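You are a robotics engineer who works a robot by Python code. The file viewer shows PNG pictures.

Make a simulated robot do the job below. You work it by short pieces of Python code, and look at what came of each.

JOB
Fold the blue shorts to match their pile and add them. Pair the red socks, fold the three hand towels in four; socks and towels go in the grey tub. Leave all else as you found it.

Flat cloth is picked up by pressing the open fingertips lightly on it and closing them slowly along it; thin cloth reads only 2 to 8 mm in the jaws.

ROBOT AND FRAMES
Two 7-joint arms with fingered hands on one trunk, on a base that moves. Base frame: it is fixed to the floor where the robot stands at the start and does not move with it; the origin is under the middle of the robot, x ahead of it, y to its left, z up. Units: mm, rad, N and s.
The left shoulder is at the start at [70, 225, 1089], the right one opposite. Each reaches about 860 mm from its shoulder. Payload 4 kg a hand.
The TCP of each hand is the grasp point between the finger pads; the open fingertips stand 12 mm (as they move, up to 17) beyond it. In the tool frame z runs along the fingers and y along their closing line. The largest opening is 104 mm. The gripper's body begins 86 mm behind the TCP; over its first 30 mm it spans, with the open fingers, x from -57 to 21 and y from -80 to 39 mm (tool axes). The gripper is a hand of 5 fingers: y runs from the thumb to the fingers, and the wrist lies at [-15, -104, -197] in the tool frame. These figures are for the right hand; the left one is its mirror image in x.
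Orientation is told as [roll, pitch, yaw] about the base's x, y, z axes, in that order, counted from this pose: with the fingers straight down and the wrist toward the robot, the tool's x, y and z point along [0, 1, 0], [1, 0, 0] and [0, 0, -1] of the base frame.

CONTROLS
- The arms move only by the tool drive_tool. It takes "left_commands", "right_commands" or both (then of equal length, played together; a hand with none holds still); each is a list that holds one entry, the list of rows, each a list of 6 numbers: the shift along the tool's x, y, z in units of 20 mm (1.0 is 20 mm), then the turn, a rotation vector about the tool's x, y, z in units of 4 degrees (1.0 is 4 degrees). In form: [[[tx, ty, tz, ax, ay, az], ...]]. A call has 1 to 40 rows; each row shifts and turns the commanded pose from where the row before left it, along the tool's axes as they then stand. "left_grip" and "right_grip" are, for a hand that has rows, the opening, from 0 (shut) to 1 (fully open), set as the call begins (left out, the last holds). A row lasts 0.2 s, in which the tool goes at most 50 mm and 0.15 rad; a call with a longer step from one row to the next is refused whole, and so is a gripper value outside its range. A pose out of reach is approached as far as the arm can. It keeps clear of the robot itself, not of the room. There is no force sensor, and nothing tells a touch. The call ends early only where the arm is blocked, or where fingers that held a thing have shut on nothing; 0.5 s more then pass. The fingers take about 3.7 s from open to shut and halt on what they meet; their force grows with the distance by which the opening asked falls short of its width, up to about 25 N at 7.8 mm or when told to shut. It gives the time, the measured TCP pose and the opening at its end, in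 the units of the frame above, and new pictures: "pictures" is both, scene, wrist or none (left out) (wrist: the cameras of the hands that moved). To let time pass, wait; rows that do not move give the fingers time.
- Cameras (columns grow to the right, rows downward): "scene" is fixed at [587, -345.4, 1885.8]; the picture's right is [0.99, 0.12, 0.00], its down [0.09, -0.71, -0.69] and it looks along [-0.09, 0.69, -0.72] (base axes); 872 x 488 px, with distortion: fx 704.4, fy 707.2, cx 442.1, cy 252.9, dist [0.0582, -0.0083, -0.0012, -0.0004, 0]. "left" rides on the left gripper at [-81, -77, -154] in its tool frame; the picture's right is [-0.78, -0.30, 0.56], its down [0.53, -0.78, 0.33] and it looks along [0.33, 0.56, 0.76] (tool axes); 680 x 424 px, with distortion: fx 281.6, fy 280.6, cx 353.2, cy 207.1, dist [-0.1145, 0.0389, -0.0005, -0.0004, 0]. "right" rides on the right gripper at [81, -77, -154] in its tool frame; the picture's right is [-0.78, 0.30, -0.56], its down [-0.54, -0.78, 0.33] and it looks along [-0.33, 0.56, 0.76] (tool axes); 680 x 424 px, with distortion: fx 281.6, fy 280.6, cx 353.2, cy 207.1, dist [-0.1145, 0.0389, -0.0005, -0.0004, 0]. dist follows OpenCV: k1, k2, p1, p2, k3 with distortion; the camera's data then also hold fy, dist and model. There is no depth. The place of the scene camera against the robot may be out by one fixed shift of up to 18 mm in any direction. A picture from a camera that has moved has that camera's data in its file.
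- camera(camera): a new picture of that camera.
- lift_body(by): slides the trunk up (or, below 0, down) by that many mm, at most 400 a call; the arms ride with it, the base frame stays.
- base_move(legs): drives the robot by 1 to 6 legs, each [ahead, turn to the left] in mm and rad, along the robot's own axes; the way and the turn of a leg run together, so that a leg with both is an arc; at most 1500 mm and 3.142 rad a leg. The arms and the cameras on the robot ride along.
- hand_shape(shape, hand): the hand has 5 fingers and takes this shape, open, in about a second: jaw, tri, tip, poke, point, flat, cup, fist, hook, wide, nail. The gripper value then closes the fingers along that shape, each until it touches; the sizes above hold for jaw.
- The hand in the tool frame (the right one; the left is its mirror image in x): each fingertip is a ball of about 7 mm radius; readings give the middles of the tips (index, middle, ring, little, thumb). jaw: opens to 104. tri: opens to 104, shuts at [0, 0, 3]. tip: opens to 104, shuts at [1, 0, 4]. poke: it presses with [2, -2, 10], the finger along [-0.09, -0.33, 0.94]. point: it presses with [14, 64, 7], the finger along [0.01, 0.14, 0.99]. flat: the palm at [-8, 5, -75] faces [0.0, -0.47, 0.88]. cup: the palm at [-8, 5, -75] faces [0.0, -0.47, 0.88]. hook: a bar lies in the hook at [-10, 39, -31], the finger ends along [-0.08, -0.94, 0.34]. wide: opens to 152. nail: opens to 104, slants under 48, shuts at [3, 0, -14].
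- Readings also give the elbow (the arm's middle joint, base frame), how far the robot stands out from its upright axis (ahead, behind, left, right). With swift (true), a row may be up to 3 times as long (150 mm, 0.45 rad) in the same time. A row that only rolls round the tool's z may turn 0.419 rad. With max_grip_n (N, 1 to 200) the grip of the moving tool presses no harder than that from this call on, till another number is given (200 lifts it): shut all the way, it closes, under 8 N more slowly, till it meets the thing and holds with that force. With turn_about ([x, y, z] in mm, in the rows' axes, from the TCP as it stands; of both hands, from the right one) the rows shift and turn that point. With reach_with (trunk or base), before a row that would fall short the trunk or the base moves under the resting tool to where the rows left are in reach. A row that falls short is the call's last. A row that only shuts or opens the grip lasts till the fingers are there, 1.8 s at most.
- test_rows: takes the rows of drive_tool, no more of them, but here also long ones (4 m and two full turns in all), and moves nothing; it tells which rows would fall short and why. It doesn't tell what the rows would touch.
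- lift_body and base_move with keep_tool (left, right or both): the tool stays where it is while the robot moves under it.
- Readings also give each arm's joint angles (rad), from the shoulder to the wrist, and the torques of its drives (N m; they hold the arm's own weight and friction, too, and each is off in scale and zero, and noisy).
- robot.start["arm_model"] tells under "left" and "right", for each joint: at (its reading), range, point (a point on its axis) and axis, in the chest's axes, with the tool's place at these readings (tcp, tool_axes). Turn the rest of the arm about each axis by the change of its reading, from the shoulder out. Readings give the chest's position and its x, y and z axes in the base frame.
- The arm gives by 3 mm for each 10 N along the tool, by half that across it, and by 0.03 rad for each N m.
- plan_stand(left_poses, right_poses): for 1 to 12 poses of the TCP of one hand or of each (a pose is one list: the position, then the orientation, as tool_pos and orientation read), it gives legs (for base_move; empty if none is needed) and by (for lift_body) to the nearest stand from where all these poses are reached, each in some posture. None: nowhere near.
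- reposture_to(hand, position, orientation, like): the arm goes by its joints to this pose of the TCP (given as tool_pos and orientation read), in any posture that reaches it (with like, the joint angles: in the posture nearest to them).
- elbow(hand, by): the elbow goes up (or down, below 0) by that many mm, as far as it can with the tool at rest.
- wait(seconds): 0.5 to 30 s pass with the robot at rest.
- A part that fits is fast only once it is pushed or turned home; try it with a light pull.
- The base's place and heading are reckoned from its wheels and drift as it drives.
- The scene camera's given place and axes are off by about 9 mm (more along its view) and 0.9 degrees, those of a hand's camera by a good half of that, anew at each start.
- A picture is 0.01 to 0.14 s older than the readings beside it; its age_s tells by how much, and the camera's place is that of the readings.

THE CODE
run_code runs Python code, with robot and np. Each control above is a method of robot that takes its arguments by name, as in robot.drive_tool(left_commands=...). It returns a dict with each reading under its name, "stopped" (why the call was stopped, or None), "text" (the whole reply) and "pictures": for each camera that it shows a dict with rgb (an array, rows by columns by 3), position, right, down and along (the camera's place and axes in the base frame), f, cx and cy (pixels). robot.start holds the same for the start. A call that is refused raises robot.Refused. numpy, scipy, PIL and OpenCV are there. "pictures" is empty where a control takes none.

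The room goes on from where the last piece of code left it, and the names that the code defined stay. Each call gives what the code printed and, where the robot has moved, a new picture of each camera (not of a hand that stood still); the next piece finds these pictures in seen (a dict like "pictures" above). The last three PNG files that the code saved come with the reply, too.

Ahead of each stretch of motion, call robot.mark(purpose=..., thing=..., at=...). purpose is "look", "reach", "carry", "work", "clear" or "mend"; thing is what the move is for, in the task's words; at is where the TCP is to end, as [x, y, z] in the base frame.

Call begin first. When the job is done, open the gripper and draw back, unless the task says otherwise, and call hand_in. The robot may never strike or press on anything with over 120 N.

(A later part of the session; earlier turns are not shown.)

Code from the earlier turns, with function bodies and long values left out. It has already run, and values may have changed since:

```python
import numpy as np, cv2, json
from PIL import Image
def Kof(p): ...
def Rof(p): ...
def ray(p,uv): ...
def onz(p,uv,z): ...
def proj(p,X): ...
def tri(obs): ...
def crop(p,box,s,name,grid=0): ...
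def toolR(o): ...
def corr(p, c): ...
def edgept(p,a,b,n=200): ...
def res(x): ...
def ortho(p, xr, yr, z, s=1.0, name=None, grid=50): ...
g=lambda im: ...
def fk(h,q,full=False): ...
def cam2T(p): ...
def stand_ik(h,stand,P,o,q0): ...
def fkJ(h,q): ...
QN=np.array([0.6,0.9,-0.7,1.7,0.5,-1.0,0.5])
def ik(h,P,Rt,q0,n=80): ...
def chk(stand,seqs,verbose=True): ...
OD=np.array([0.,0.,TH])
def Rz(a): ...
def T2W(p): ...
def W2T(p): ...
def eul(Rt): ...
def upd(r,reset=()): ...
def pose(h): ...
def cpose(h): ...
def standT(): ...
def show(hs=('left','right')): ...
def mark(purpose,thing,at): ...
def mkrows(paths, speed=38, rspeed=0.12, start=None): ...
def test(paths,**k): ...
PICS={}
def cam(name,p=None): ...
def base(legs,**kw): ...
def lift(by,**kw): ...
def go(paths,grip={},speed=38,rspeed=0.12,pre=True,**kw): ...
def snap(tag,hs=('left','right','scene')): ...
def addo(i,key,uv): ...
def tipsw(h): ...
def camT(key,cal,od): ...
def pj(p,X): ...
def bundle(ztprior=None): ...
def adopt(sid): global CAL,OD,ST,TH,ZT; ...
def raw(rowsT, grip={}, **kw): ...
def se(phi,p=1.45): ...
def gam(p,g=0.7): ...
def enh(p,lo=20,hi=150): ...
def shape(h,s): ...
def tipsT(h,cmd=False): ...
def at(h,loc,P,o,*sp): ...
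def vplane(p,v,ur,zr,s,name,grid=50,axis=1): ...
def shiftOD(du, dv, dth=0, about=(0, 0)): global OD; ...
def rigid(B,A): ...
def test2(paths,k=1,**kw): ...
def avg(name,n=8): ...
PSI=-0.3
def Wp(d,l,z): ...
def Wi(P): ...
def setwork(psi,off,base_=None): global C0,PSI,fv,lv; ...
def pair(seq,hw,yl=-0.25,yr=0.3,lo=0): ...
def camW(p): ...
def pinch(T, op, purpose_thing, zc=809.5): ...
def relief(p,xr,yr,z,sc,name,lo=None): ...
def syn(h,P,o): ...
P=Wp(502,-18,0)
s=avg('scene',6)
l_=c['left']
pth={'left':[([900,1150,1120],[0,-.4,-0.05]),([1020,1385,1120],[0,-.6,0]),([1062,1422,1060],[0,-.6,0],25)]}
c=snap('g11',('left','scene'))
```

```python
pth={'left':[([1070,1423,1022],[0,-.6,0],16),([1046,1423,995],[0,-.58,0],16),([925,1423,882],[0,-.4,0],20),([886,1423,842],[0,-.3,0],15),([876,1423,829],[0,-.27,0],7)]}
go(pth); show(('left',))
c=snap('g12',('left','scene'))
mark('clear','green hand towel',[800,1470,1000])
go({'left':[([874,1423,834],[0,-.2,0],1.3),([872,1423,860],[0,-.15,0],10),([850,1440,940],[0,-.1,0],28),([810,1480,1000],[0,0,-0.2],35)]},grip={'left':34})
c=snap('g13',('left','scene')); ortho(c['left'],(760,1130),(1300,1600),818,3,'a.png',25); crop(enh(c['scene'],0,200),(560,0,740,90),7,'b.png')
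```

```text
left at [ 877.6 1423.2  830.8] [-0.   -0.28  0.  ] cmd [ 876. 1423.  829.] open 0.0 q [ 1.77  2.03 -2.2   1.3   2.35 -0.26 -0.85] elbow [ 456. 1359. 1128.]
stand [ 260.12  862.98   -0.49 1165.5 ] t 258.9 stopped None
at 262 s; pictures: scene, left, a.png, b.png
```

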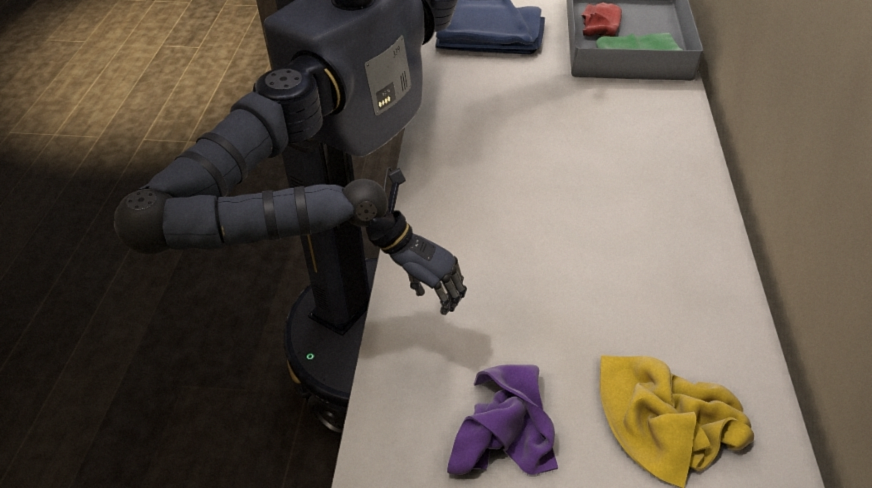

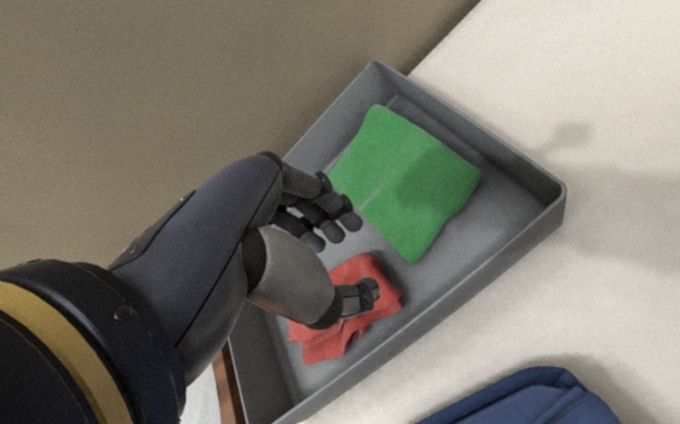

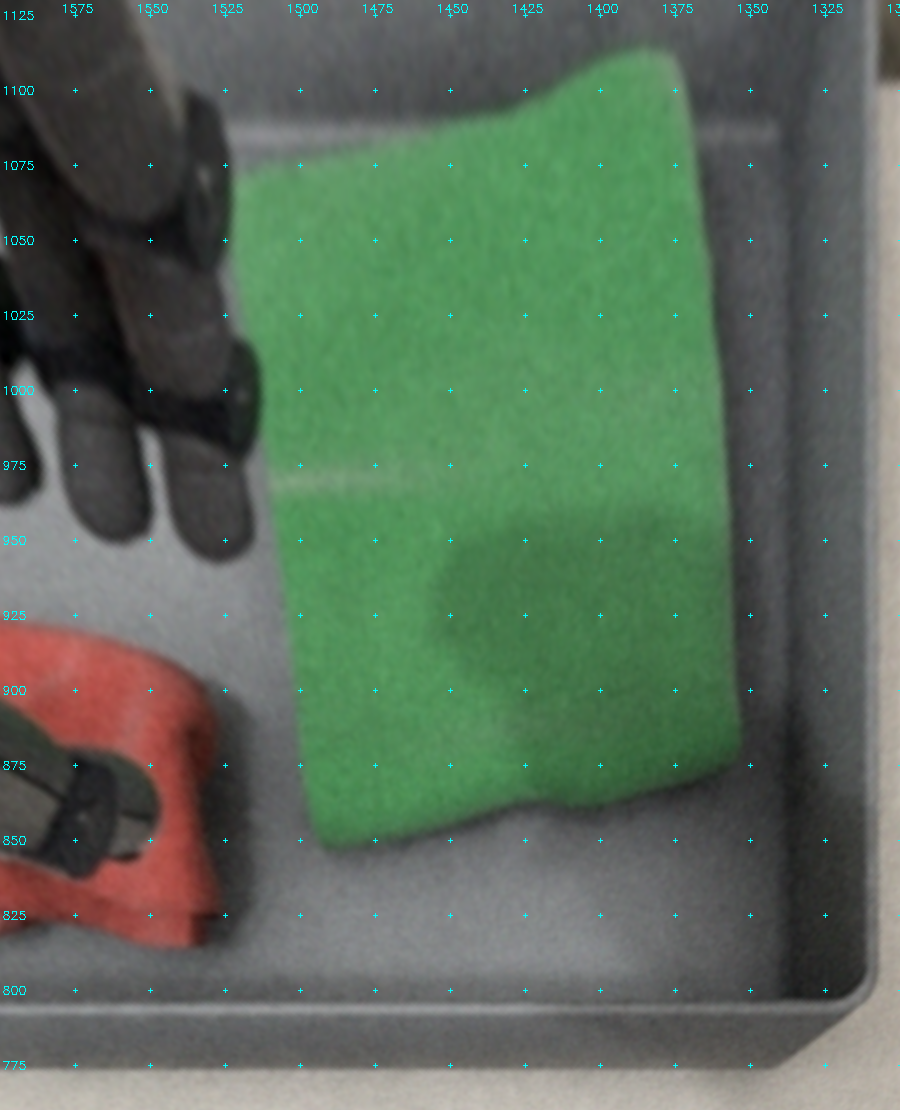

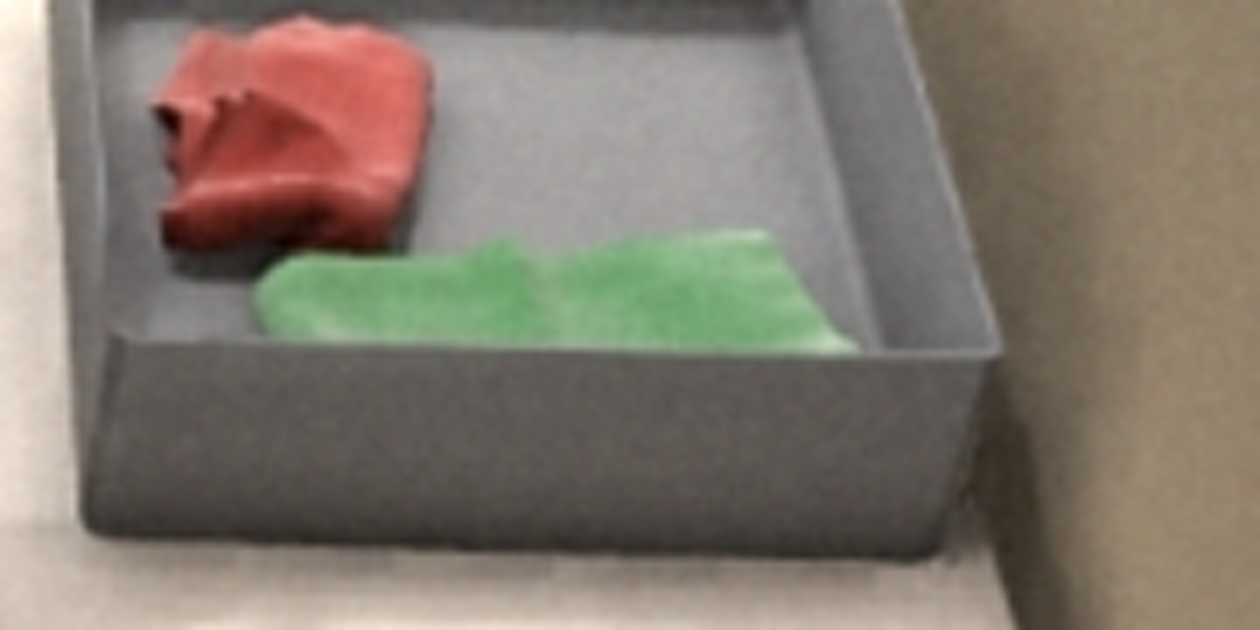

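```python
s=avg('scene',10); l_=avg('left',10); crop(l_,(310,80,510,290),6,'a.png',10); crop(enh(s,0,220),(590,22,700,56),13,'b.png',5); crop(PICS['g12']['left'],(240,20,600,424),3,'c.png')
print(tri([(l_,(331,177)),(s,(669.5,33))]),tri([(l_,(411,264)),(s,(597,41))]),tri([(l_,(361,208)),(s,(632,34.5))]))
```

```text
(array([1055.45, 1515.79,  830.33]), [4.653588134757192, 4.653588134757116]) (array([ 854.11, 1496.1 ,  814.17]), [2.9694079799554784, 2.9694079799553497]) (array([ 952.78, 1500.37,  836.61]), [1.1122923458867715, 1.1122923458869935])
at 262 s; pictures: a.png, b.png, c.png
```

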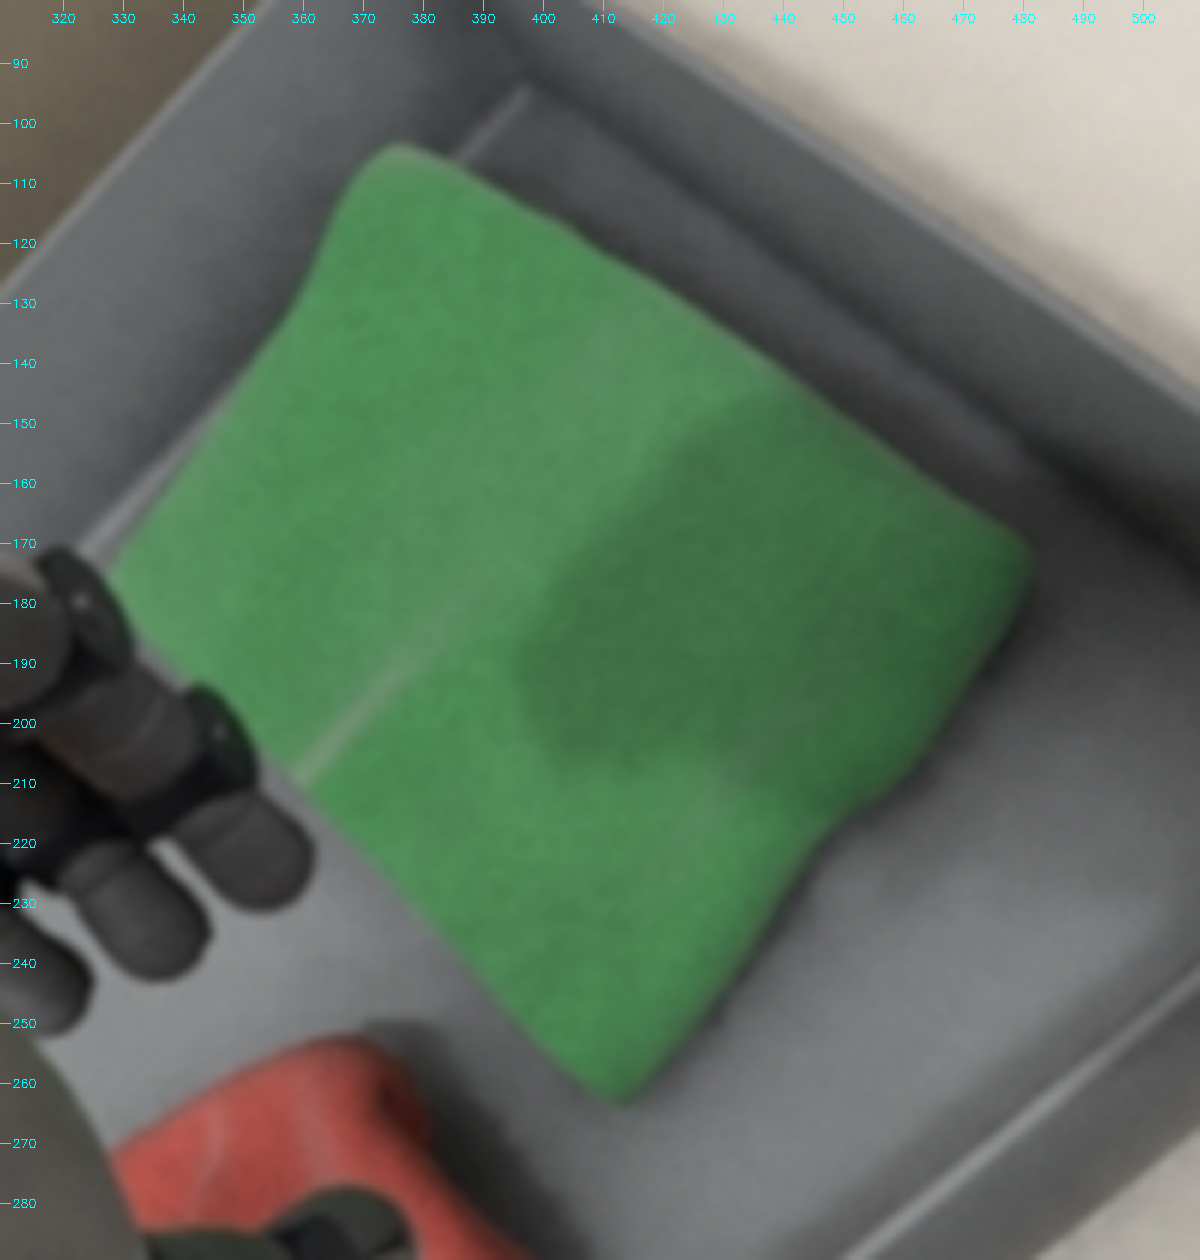

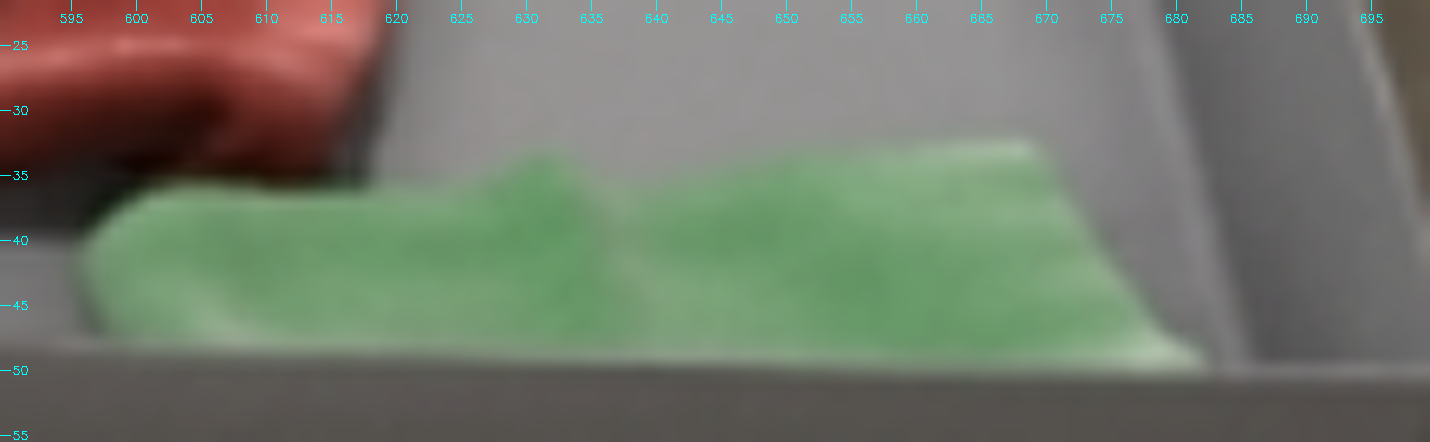

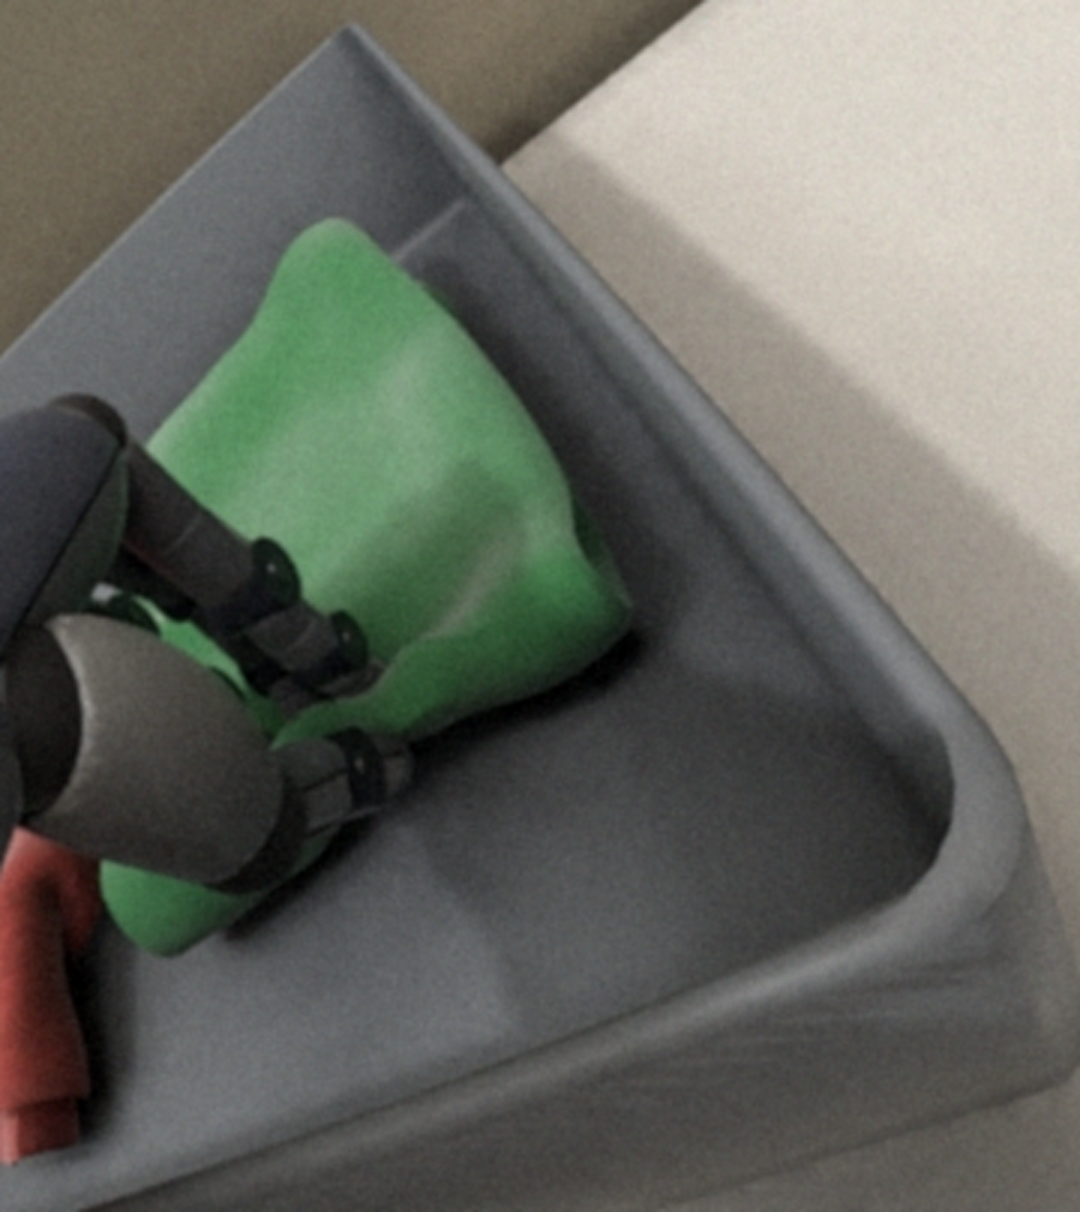

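```python
def gmask(im): 
    f=im.astype(np.float32); return (f[...,1]-(f[...,0]+f[...,2])/2)
def samp(p,X):
    uv=pj(p,np.array(X,float)); return cv2.getRectSubPix(p['gm'],(1,1),(float(uv[0]),float(uv[1])))[0,0]
s['gm']=gmask(s['rgb']); l_['gm']=gmask(l_['rgb'])
def edge_v(p,u,z,thr):
    vs=np.arange(1460,1570,0.5); g=np.array([samp(p,[u,v,z]) for v in vs]); i=np.argmax(g<thr); return vs[i]
print(samp(s,[1000,1470,825]),samp(l_,[1000,1450,825]))
for u in range(870,1070,15):
    zs=np.arange(805,850,1.); d=[edge_v(s,u,z,samp(s,[u,1470,825])/2)-edge_v(l_,u,z,samp(l_,[u,1470,825])/2) for z in zs]; i=np.argmin(np.abs(d)); print(u,zs[i],edge_v(l_,u,zs[i],25))
print(tri([(PICS['g12']['left'],(351.7,93.5)),(l_,(376,104))]))
```

```text
38.530758 54.26223
870 831.0 1497.0
885 830.0 1498.5
900 829.0 1500.0
915 829.0 1502.0
930 829.0 1504.0
945 834.0 1505.0
960 831.0 1505.5
975 827.0 1510.0
990 830.0 1510.5
1005 832.0 1514.5
1020 831.0 1517.0
1035 831.0 1519.5
1050 833.0 1518.0
1065 828.0 1500.5
(array([1075.26, 1379.7 ,  845.69]), [0.9486715027265112, 0.9486715027263708])
at 262 s; pictures: none, as the robot has not moved
```

```python
s=avg('scene',12); PICS['sc']=s
crop(enh(s,0,170),(435,355,575,488),9,'a.png',10); crop(enh(s,0,230),(590,345,765,488),8,'b.png',10)
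def tile(items,name):
    ims=[]
    for p,box,sc in items:
        crop(p,box,sc,'t.png',20); ims.append(np.array(Image.open('t.png')))
    Hh=max(i.shape[0] for i in ims); Image.fromarray(np.hstack([np.pad(i,((0,Hh-i.shape[0]),(0,6),(0,0))) for i in ims])).save(name)
    import os; os.remove('t.png')
tile([(gam(PICS['k0']['right']),(335,295,465,424),4.5),(gam(PICS['k1']['right']),(230,125,400,290),4),(gam(PICS['k0']['left']),(255,80,335,175),5)],'c.png')
```

```text
at 262 s; pictures: a.png, b.png, c.png
```

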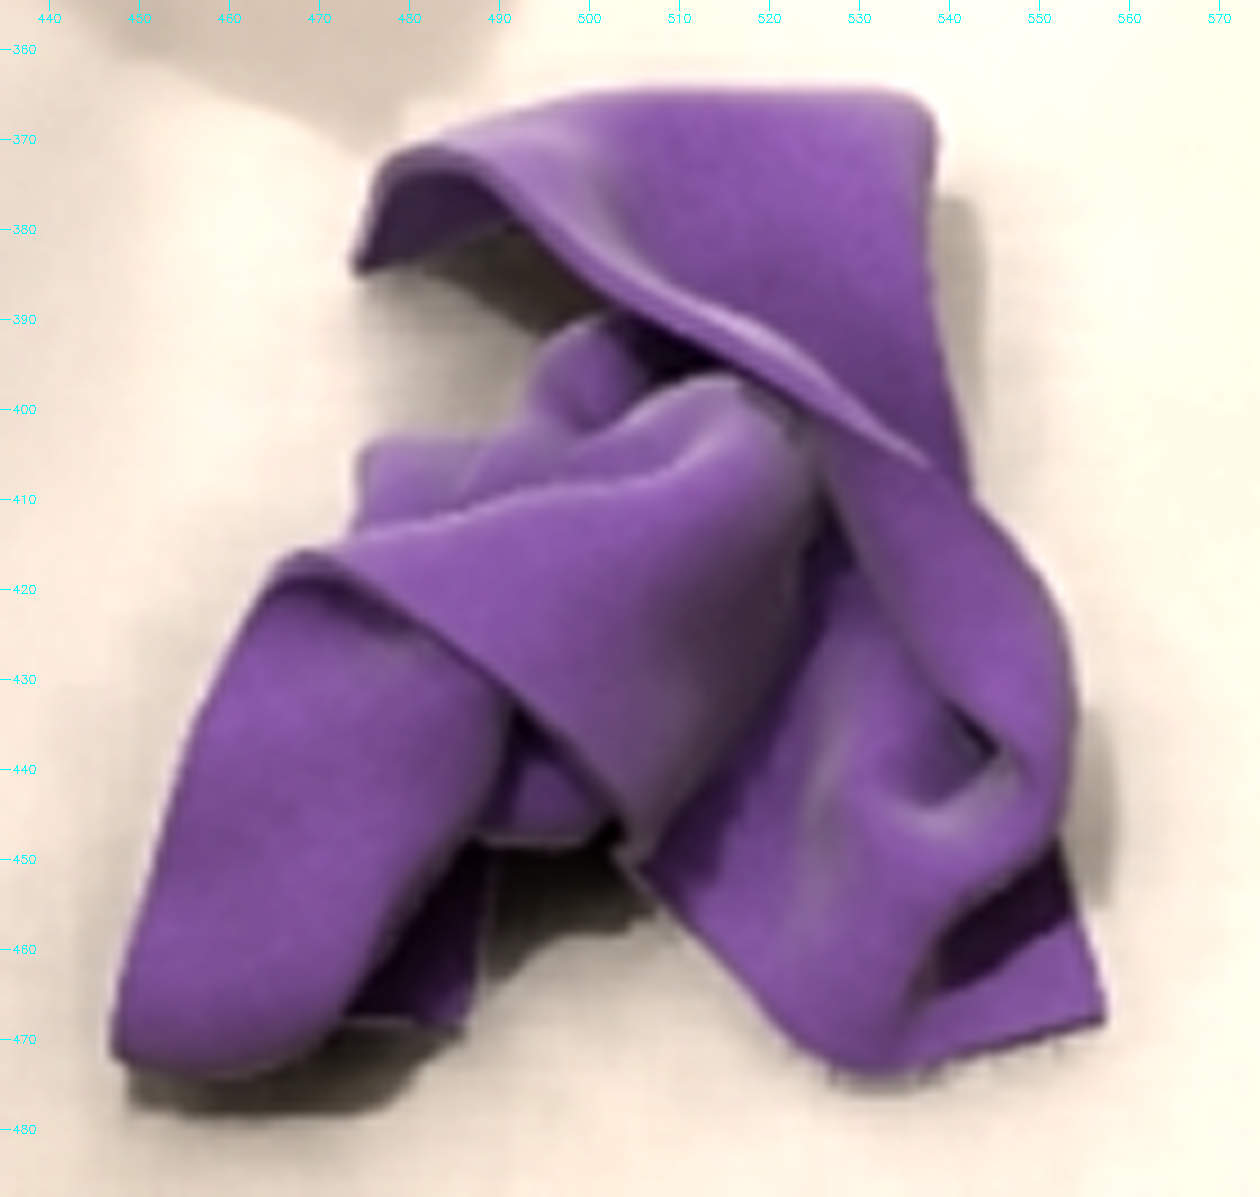

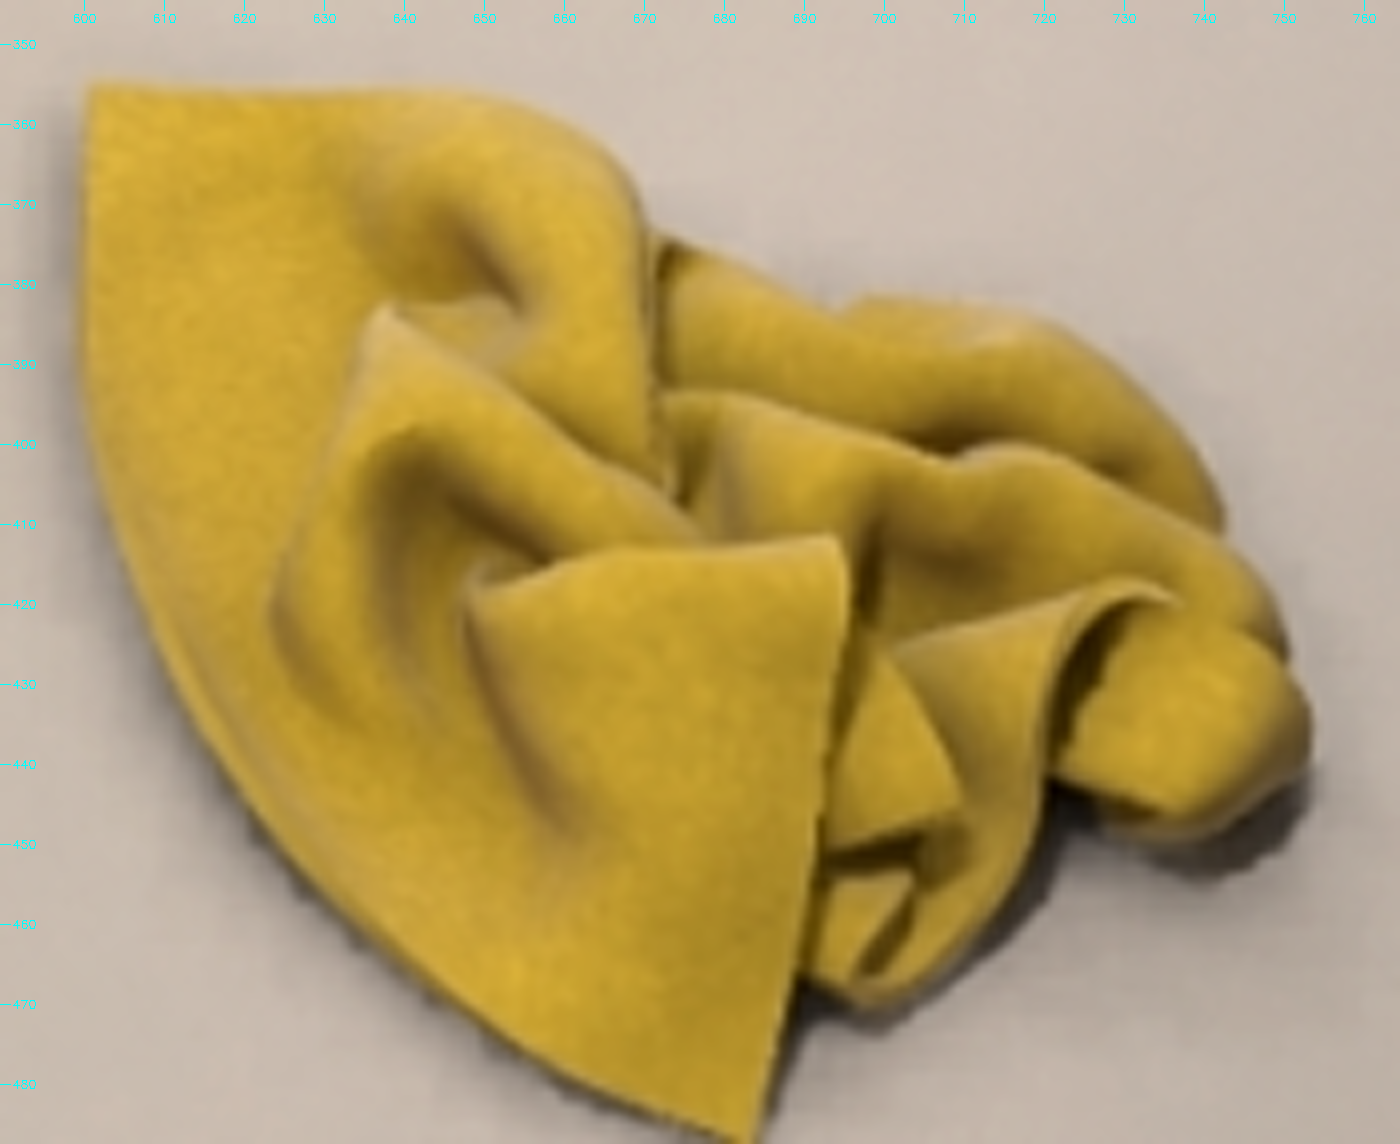

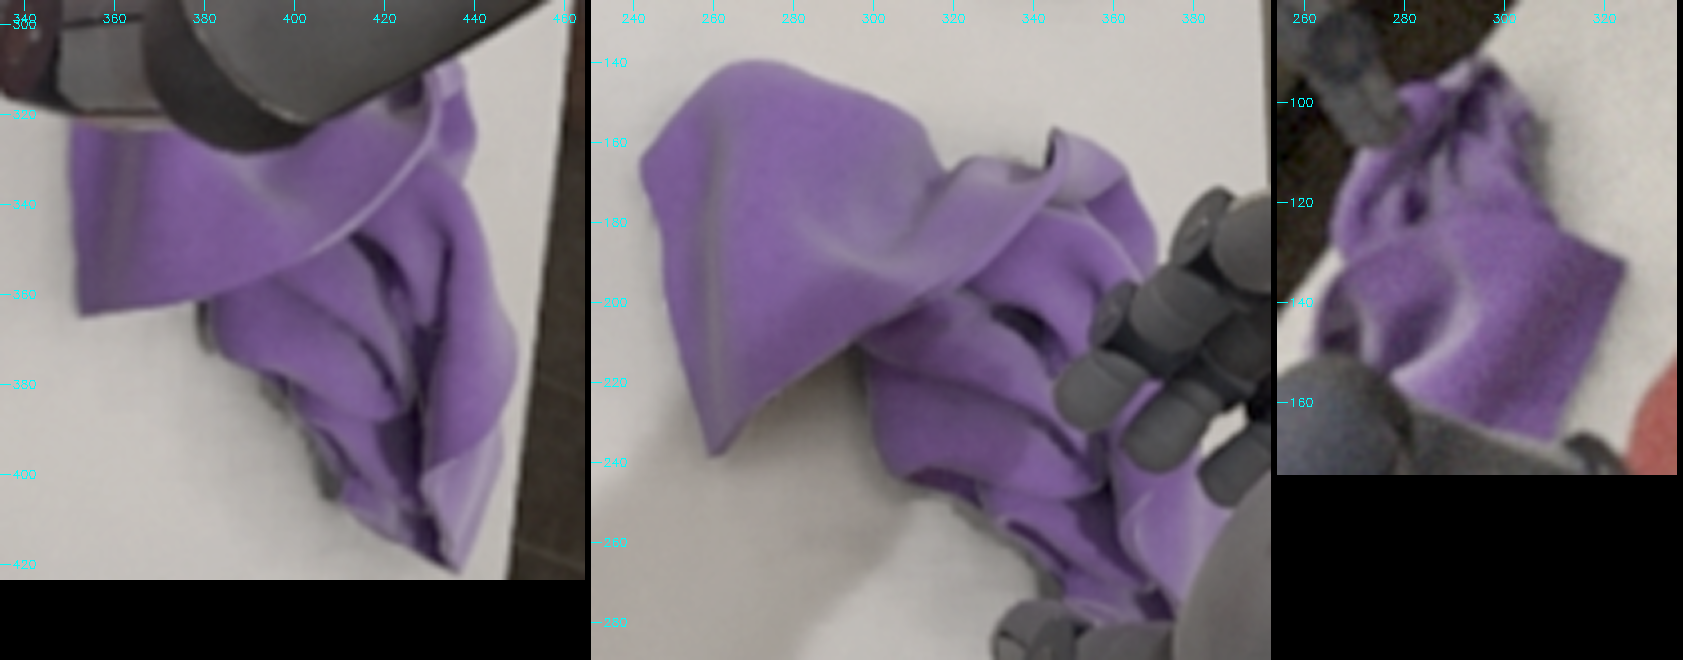

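```python
show()
```

```text
left at [ 809.  1482.   995.5] [-0.01  0.   -0.2 ] cmd [ 810. 1480. 1000.] open 34.7 q [ 1.23  2.09 -1.45  1.12  2.28 -1.01 -0.84] elbow [ 445. 1357. 1216.]
right at [491.3 400.5 958.9] [-0.   -0.   -0.19] cmd [489.4 400.7 960. ] open 36.1 q [ 1.56  1.55 -1.6   2.35  1.2  -0.99  0.6 ] elbow [  84.  331. 1164.]
stand [ 260.02  862.98   -0.49 1164.6 ] t 261.9 stopped None
at 262 s; pictures: none, as the robot has not moved
```

```python
S=avg('scene',6); Rr=avg('right',6); Ll=avg('left',4)
crop(S,(0,0,872,488),1.6,'a.png',50)
crop(Rr,(0,0,680,424),1.8,'b.png',50)
ortho(S,(330,1150),(80,1000),800,1.2,'c.png',50);
```

```text
at 262 s; pictures: a.png, b.png, c.png
```

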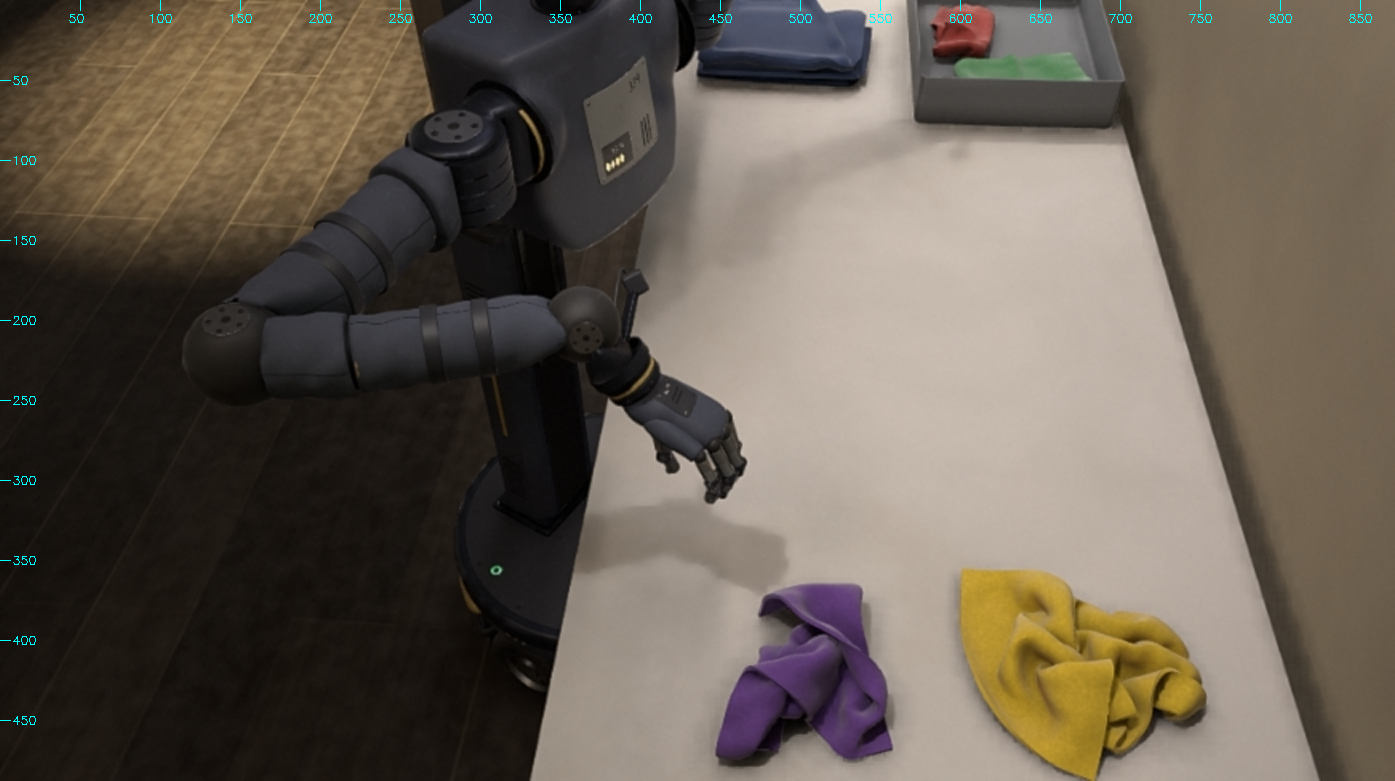

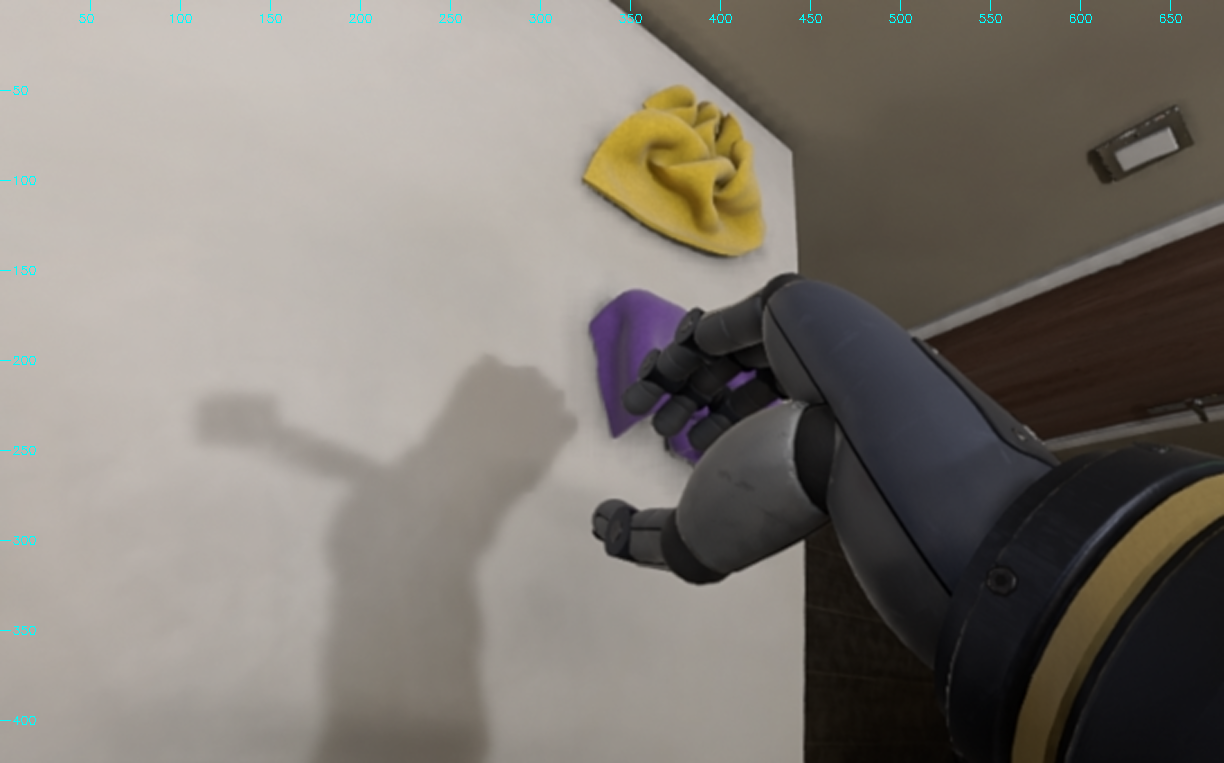

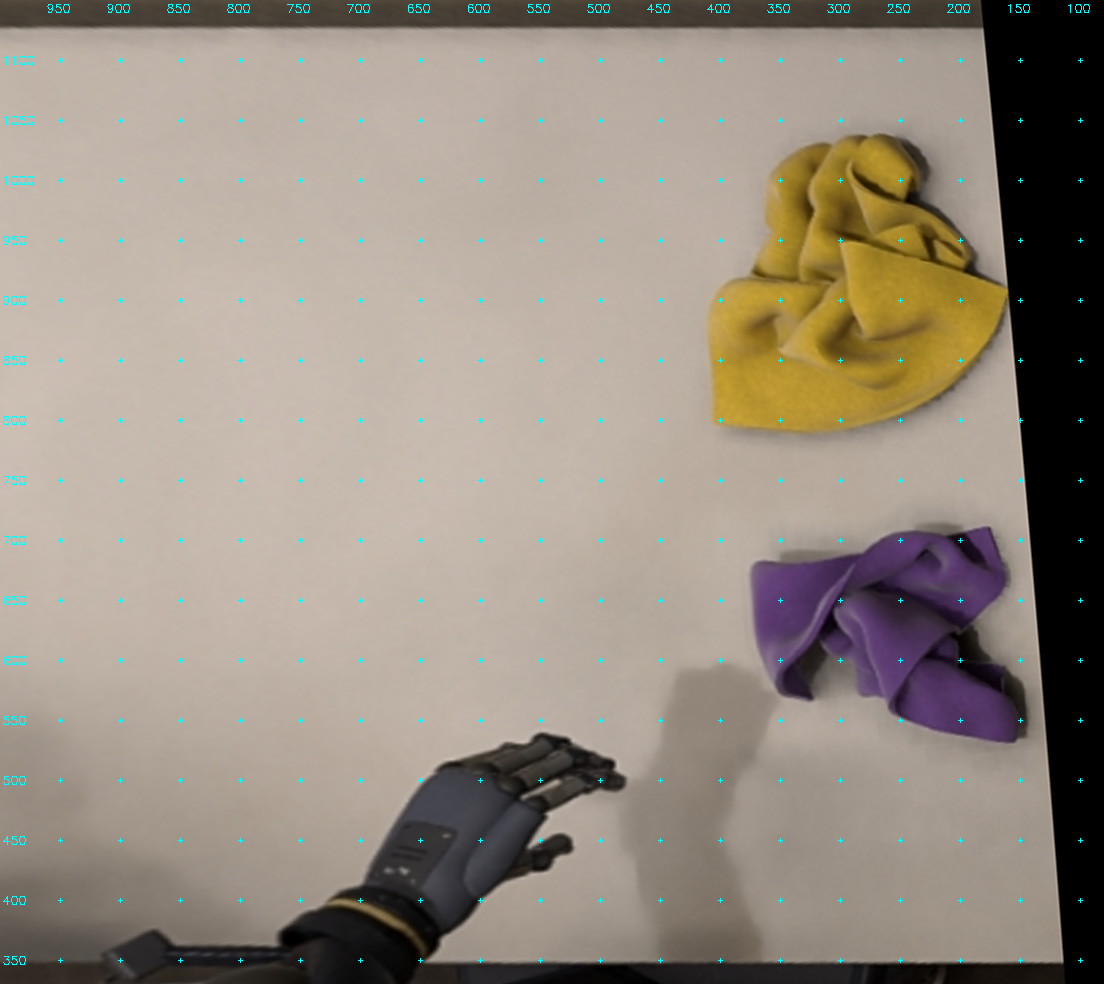

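```python
print(QN)
for zc in (1100,1165):
  for hd in (-0.3,-0.15,0,0.15):
    for v in (440,480,520,560,600):
        st=(265,v,hd,zc)
        eL=chk(st,{'left':[((814,386,900),[0,0,-0.5]),((814,386,810),[0,0,-0.7])]},False)
        eR=chk(st,{'right':[((850,200,900),[0,0,0.8]),((899,182,810),[0,0,1.5])]},False)
        eR2=chk(st,{'right':[((850,200,900),[0,0,0.8]),((899,182,810),[0,0,1.5]),((899,182,810),[0,0,1.9])]},False)
        print(zc,hd,v,round(eL,1),round(eR,1),round(eR2,1))
crop(S,(580,335,780,488),6,'a.png',10)
```

```text
[ 0.6  0.9 -0.7  1.7  0.5 -1.   0.5]
1100 -0.3 440 0.0 12.7 37.7
1100 -0.3 480 0.0 18.6 43.1
1100 -0.3 520 0.0 26.0 88.3
1100 -0.3 560 0.0 39.1 90.7
1100 -0.3 600 0.0 78.1 91.3
1100 -0.15 440 0.0 0.0 15.0
1100 -0.15 480 0.0 0.0 20.6
1100 -0.15 520 0.0 4.5 27.7
1100 -0.15 560 0.0 13.9 36.3
1100 -0.15 600 0.0 24.6 73.9
1100 0 440 0.0 0.0 0.0
1100 0 480 0.0 0.0 0.1
1100 0 520 0.0 0.0 7.6
1100 0 560 0.0 0.0 16.8
1100 0 600 0.0 6.6 27.5
1100 0.15 440 0.0 0.0 0.0
1100 0.15 480 0.0 0.0 0.0
1100 0.15 520 0.0 0.0 0.0
1100 0.15 560 0.0 0.0 0.3
1100 0.15 600 16.7 0.0 11.7
1165 -0.3 440 0.0 20.9 78.1
1165 -0.3 480 0.0 26.7 96.3
1165 -0.3 520 0.0 34.0 95.0
1165 -0.3 560 0.0 70.3 94.0
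1165 -0.3 600 0.0 53.1 74.8
1165 -0.15 440 0.0 0.0 23.0
1165 -0.15 480 0.0 5.1 28.5
1165 -0.15 520 0.0 12.8 40.6
1165 -0.15 560 0.0 22.0 44.0
1165 -0.15 600 0.0 34.1 94.5
1165 0 440 0.0 0.0 2.1
1165 0 480 0.0 0.0 8.2
1165 0 520 0.0 0.0 15.8
1165 0 560 0.0 3.5 24.8
1165 0 600 0.0 14.9 35.3
1165 0.15 440 0.0 0.0 0.0
1165 0.15 480 0.0 0.0 0.0
1165 0.15 520 0.0 0.0 0.0
1165 0.15 560 0.0 0.0 8.5
1165 0.15 600 22.1 0.4 19.8
at 262 s; pictures: a.png
```

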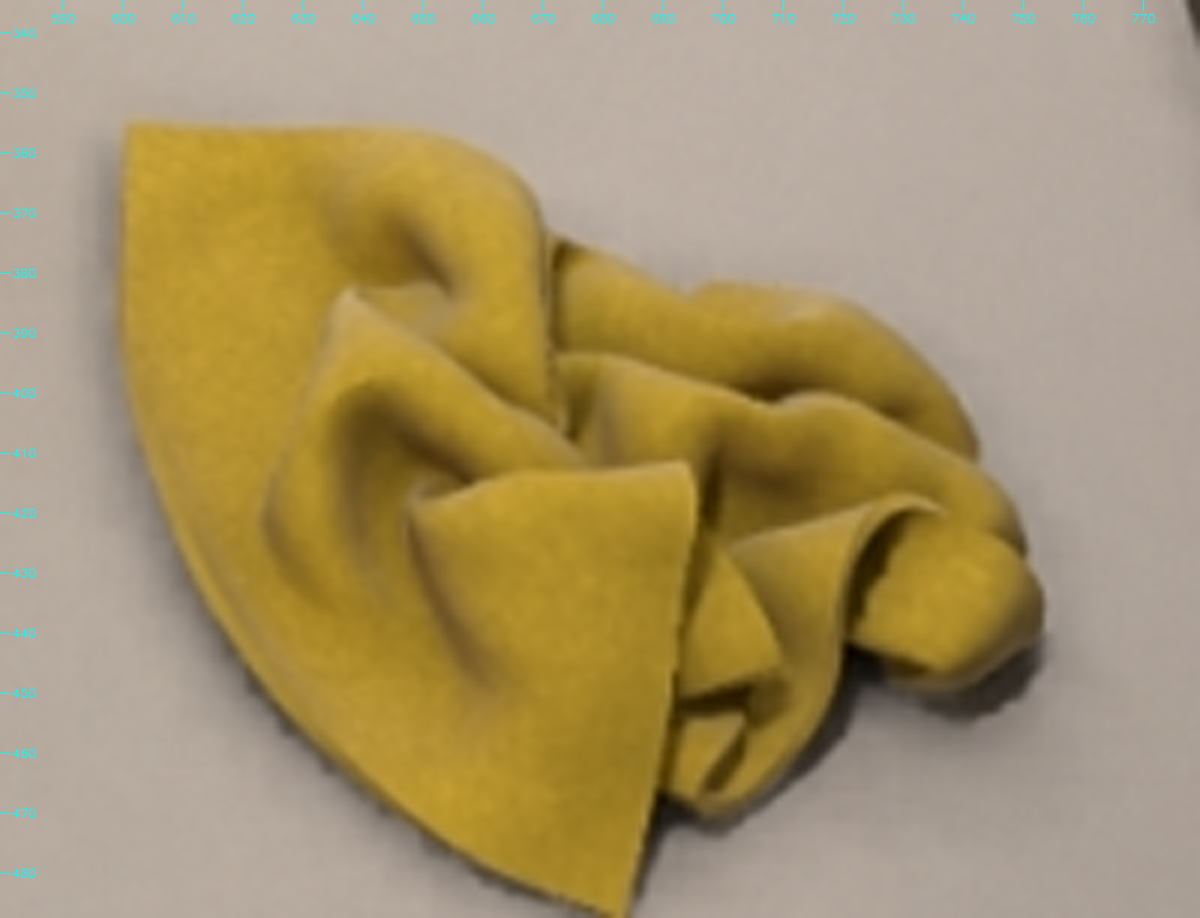

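```python
def emu(st,paths):
    # map poses meant for stand st onto the present stand
    s0=standT(); da=s0[2]-st[2]; out={}
    for h,w in paths.items():
        out[h]=[]
        for e in w:
            P=Rz(da)@(np.array(e[0],float)-[st[0],st[1],0])+[s0[0],s0[1],(s0[3]-st[3]) if len(st)>3 else 0]
            o=None if e[1] is None else Rz(da)@(toolR(e[1]) if np.ndim(e[1])==1 else e[1])
            out[h].append((P,o)+tuple(e[2:]))
    return out
for st in [(265,530,0.15),(265,500,0.1),(265,480,0.05)]:
    print(st)
    P={'left':[((700,650,1000),[0,0,0]),((790,420,900),[0,0,-0.6]),((815,385,810),[0,0,-0.7])],
       'right':[((700,250,1000),[0,0,0.6]),((880,175,900),[0,0,1.55]),((899,182,810),[0,0,1.75])]}
    test2(emu(st,P))
```

```text
(265, 530, 0.15)
33 rows: left hand would fall short: row 13, 14, 15, 16 (row 13: joint 4 at its end (1 is at the shoulder); short by 23.0 mm and 0.017 rad; another posture of the arm reaches the last pose; with reach_with the robot looks for a place from which the rows are in reach)
(265, 500, 0.1)
31 rows: left hand would fall short: row 14, 15 (row 14: joint 4 at its end (1 is at the shoulder); short by 37.0 mm and 0.017 rad; another posture of the arm reaches the last pose; with reach_with the robot looks for a place from which the rows are in reach)
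(265, 480, 0.05)
30 rows: left hand would fall short: row 14 (row 14: joint 4 at its end (1 is at the shoulder); short by 12.0 mm and 0.0 rad; another posture of the arm reaches the last pose; with reach_with the robot looks for a place from which the rows are in reach)
at 262 s; pictures: scene
```

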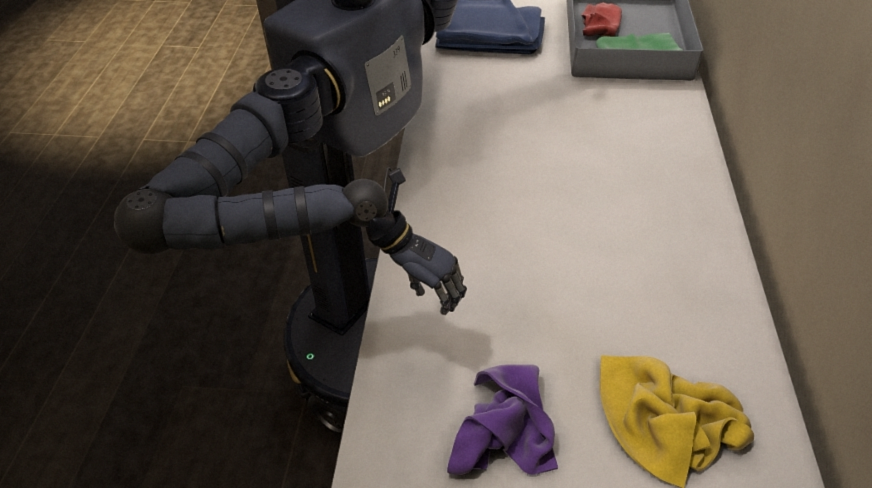

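```python
ST1=(265,530,0.15)
P={'left':[((690,940,1010),[0,0,0.25]),((790,560,1000),[0,0,-0.25])]}
Pe=emu(ST1,P); print(Pe['left'][0][0],Pe['left'][1][0])
ok=test2(Pe)
ok2=test2(emu(ST1,{'left':P['left']+[((810,420,900),[0,0,-0.6]),((815,385,810),[0,0,-0.7])]}))
if ok and ok2:
    mark('reach','yellow hand towel',(790,560,1000))
    go(Pe,speed=44)
    s=standT(); dx=np.array(ST1[:2])-s[:2]; a=np.arctan2(dx[1],dx[0])
    base([[0,a-s[2]],[np.linalg.norm(dx),0],[0,ST1[2]-a]])
    show()
```

```text
[ 845.8   937.78 1010.  ] [ 698.92  573.33 1000.  ]
26 rows: every row is in reach
33 rows: every row is in reach
clock: 274.6
left_tool_pos: [194.1, 363.6, 999.5]
left_orientation: [-0.003, 0.0, -1.939]
left_opening: 34.7
left_shape: jaw
left_fingertips: [[-6.2, 23.8, 4.2], [10.5, 24.2, 4.2], [27.5, 23.5, 1.5], [43.1, 27.7, -12.5], [-0.6, -24.3, 2.9]]
left_joint angles: [1.187, 0.197, -1.035, 1.81, 0.723, -1.684, 0.857]
left_joint torques: [13.94, -0.8, 6.7, 2.58, -0.8, 0.55, 0.0]
left_elbow: [513.0, 522.0, 1052.0]
right_tool_pos: [-61.0, 458.2, 958.6]
right_orientation: [-0.002, -0.002, -1.238]
right_opening: 36.1
right_shape: jaw
right_fingertips: [[6.0, 25.1, 3.9], [-11.0, 25.3, 3.9], [-26.9, 25.0, 1.2], [-42.2, 27.0, -11.2], [-0.5, -26.2, 2.6]]
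right_joint angles: [1.56, 1.555, -1.595, 2.347, 1.197, -0.986, 0.599]
right_joint torques: [6.09, -0.11, 7.09, 1.3, -0.49, 0.72, -0.14]
right_elbow: [-323.0, 778.0, 1164.0]
trunk travel left (down, up): [-660.0, 280.0]
robot x, y, heading: [229.0, 888.9, -1.545]
stands out: [590.0, 270.0, 340.0, 620.0]
chest position: [228.5, 889.8, 1164.9]
chest axes: [[0.0307, -0.9995, -0.0001], [0.9995, 0.0307, 0.0002], [-0.0002, -0.0001, 1.0]]
stopped in leg 1: the robot was blocked (the scanner: something stands in the base's way); the commanded pose is now the measured one
Traceback (most recent call last):
  File "code82", line 10, in <module>
    base([[0,a-s[2]],[np.linalg.norm(dx),0],[0,ST1[2]-a]])
    ~~~~^^^^^^^^^^^^^^^^^^^^^^^^^^^^^^^^^^^^^^^^^^^^^^^^^^
  File "code9", line 81, in base
    if r['stopped']: print(r['text']); raise RuntimeError(r['stopped'])
                                       ^^^^^^^^^^^^^^^^^^^^^^^^^^^^^^^^
RuntimeError: stopped in leg 1: the robot was blocked (the scanner: something stands in the base's way); the commanded pose is now the measured one
at 275 s; pictures: scene, right, left
```

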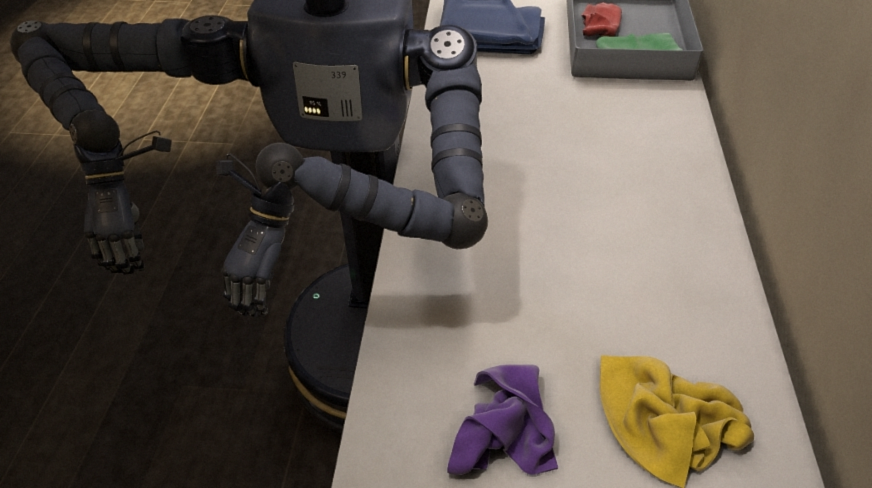

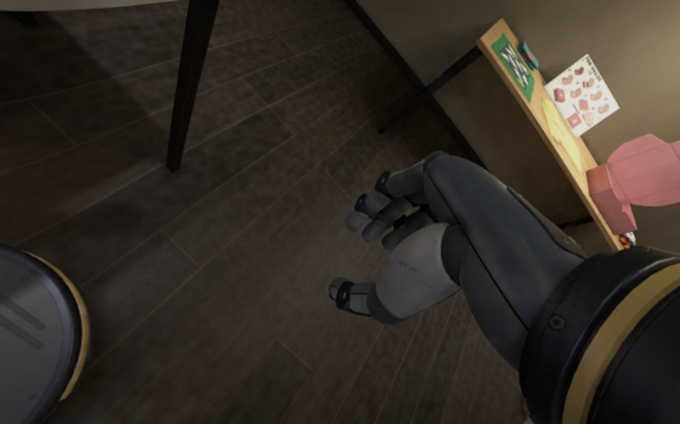

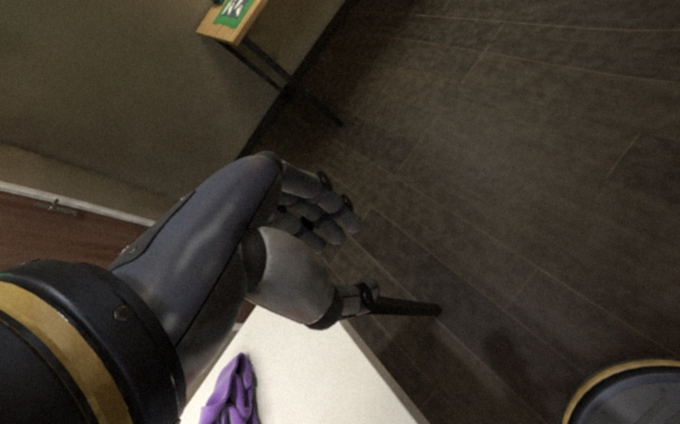

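```python
print(standT(),OD)
S2=avg('scene',6)
d=np.abs(S2['rgb'].astype(float)-S['rgb'].astype(float)).mean(2)
for nm,b in dict(towels=(440,345,770,488),tub=(560,0,710,85),edge=(320,420,380,488)).items():
    g0=cv2.cvtColor(S['rgb'],cv2.COLOR_RGB2GRAY)[b[1]:b[3],b[0]:b[2]].astype(np.float32); g1=cv2.cvtColor(S2['rgb'],cv2.COLOR_RGB2GRAY)[b[1]:b[3],b[0]:b[2]].astype(np.float32)
    print(nm,cv2.phaseCorrelate(g0,g1))
crop(gam(S2,0.55),(250,100,480,440),3.5,'a.png',20)
snap('blk')
Lc=PICS['blk']['left']; crop(gam(Lc,0.6),(150,280,400,424),4,'b.png',20)
```

```text
[ 259.6   864.6    -1.59 1164.9 ] [10.68 12.96  0.05]
towels ((0.005847695361552496, 0.009515871658848596), 0.9922194245420857)
tub ((-0.03132610504950151, 0.0502413588584929), 0.9550516447844328)
edge ((0.04671771409258696, 0.024527773122017038), 0.7699235805758724)
at 275 s; pictures: a.png, b.png
```

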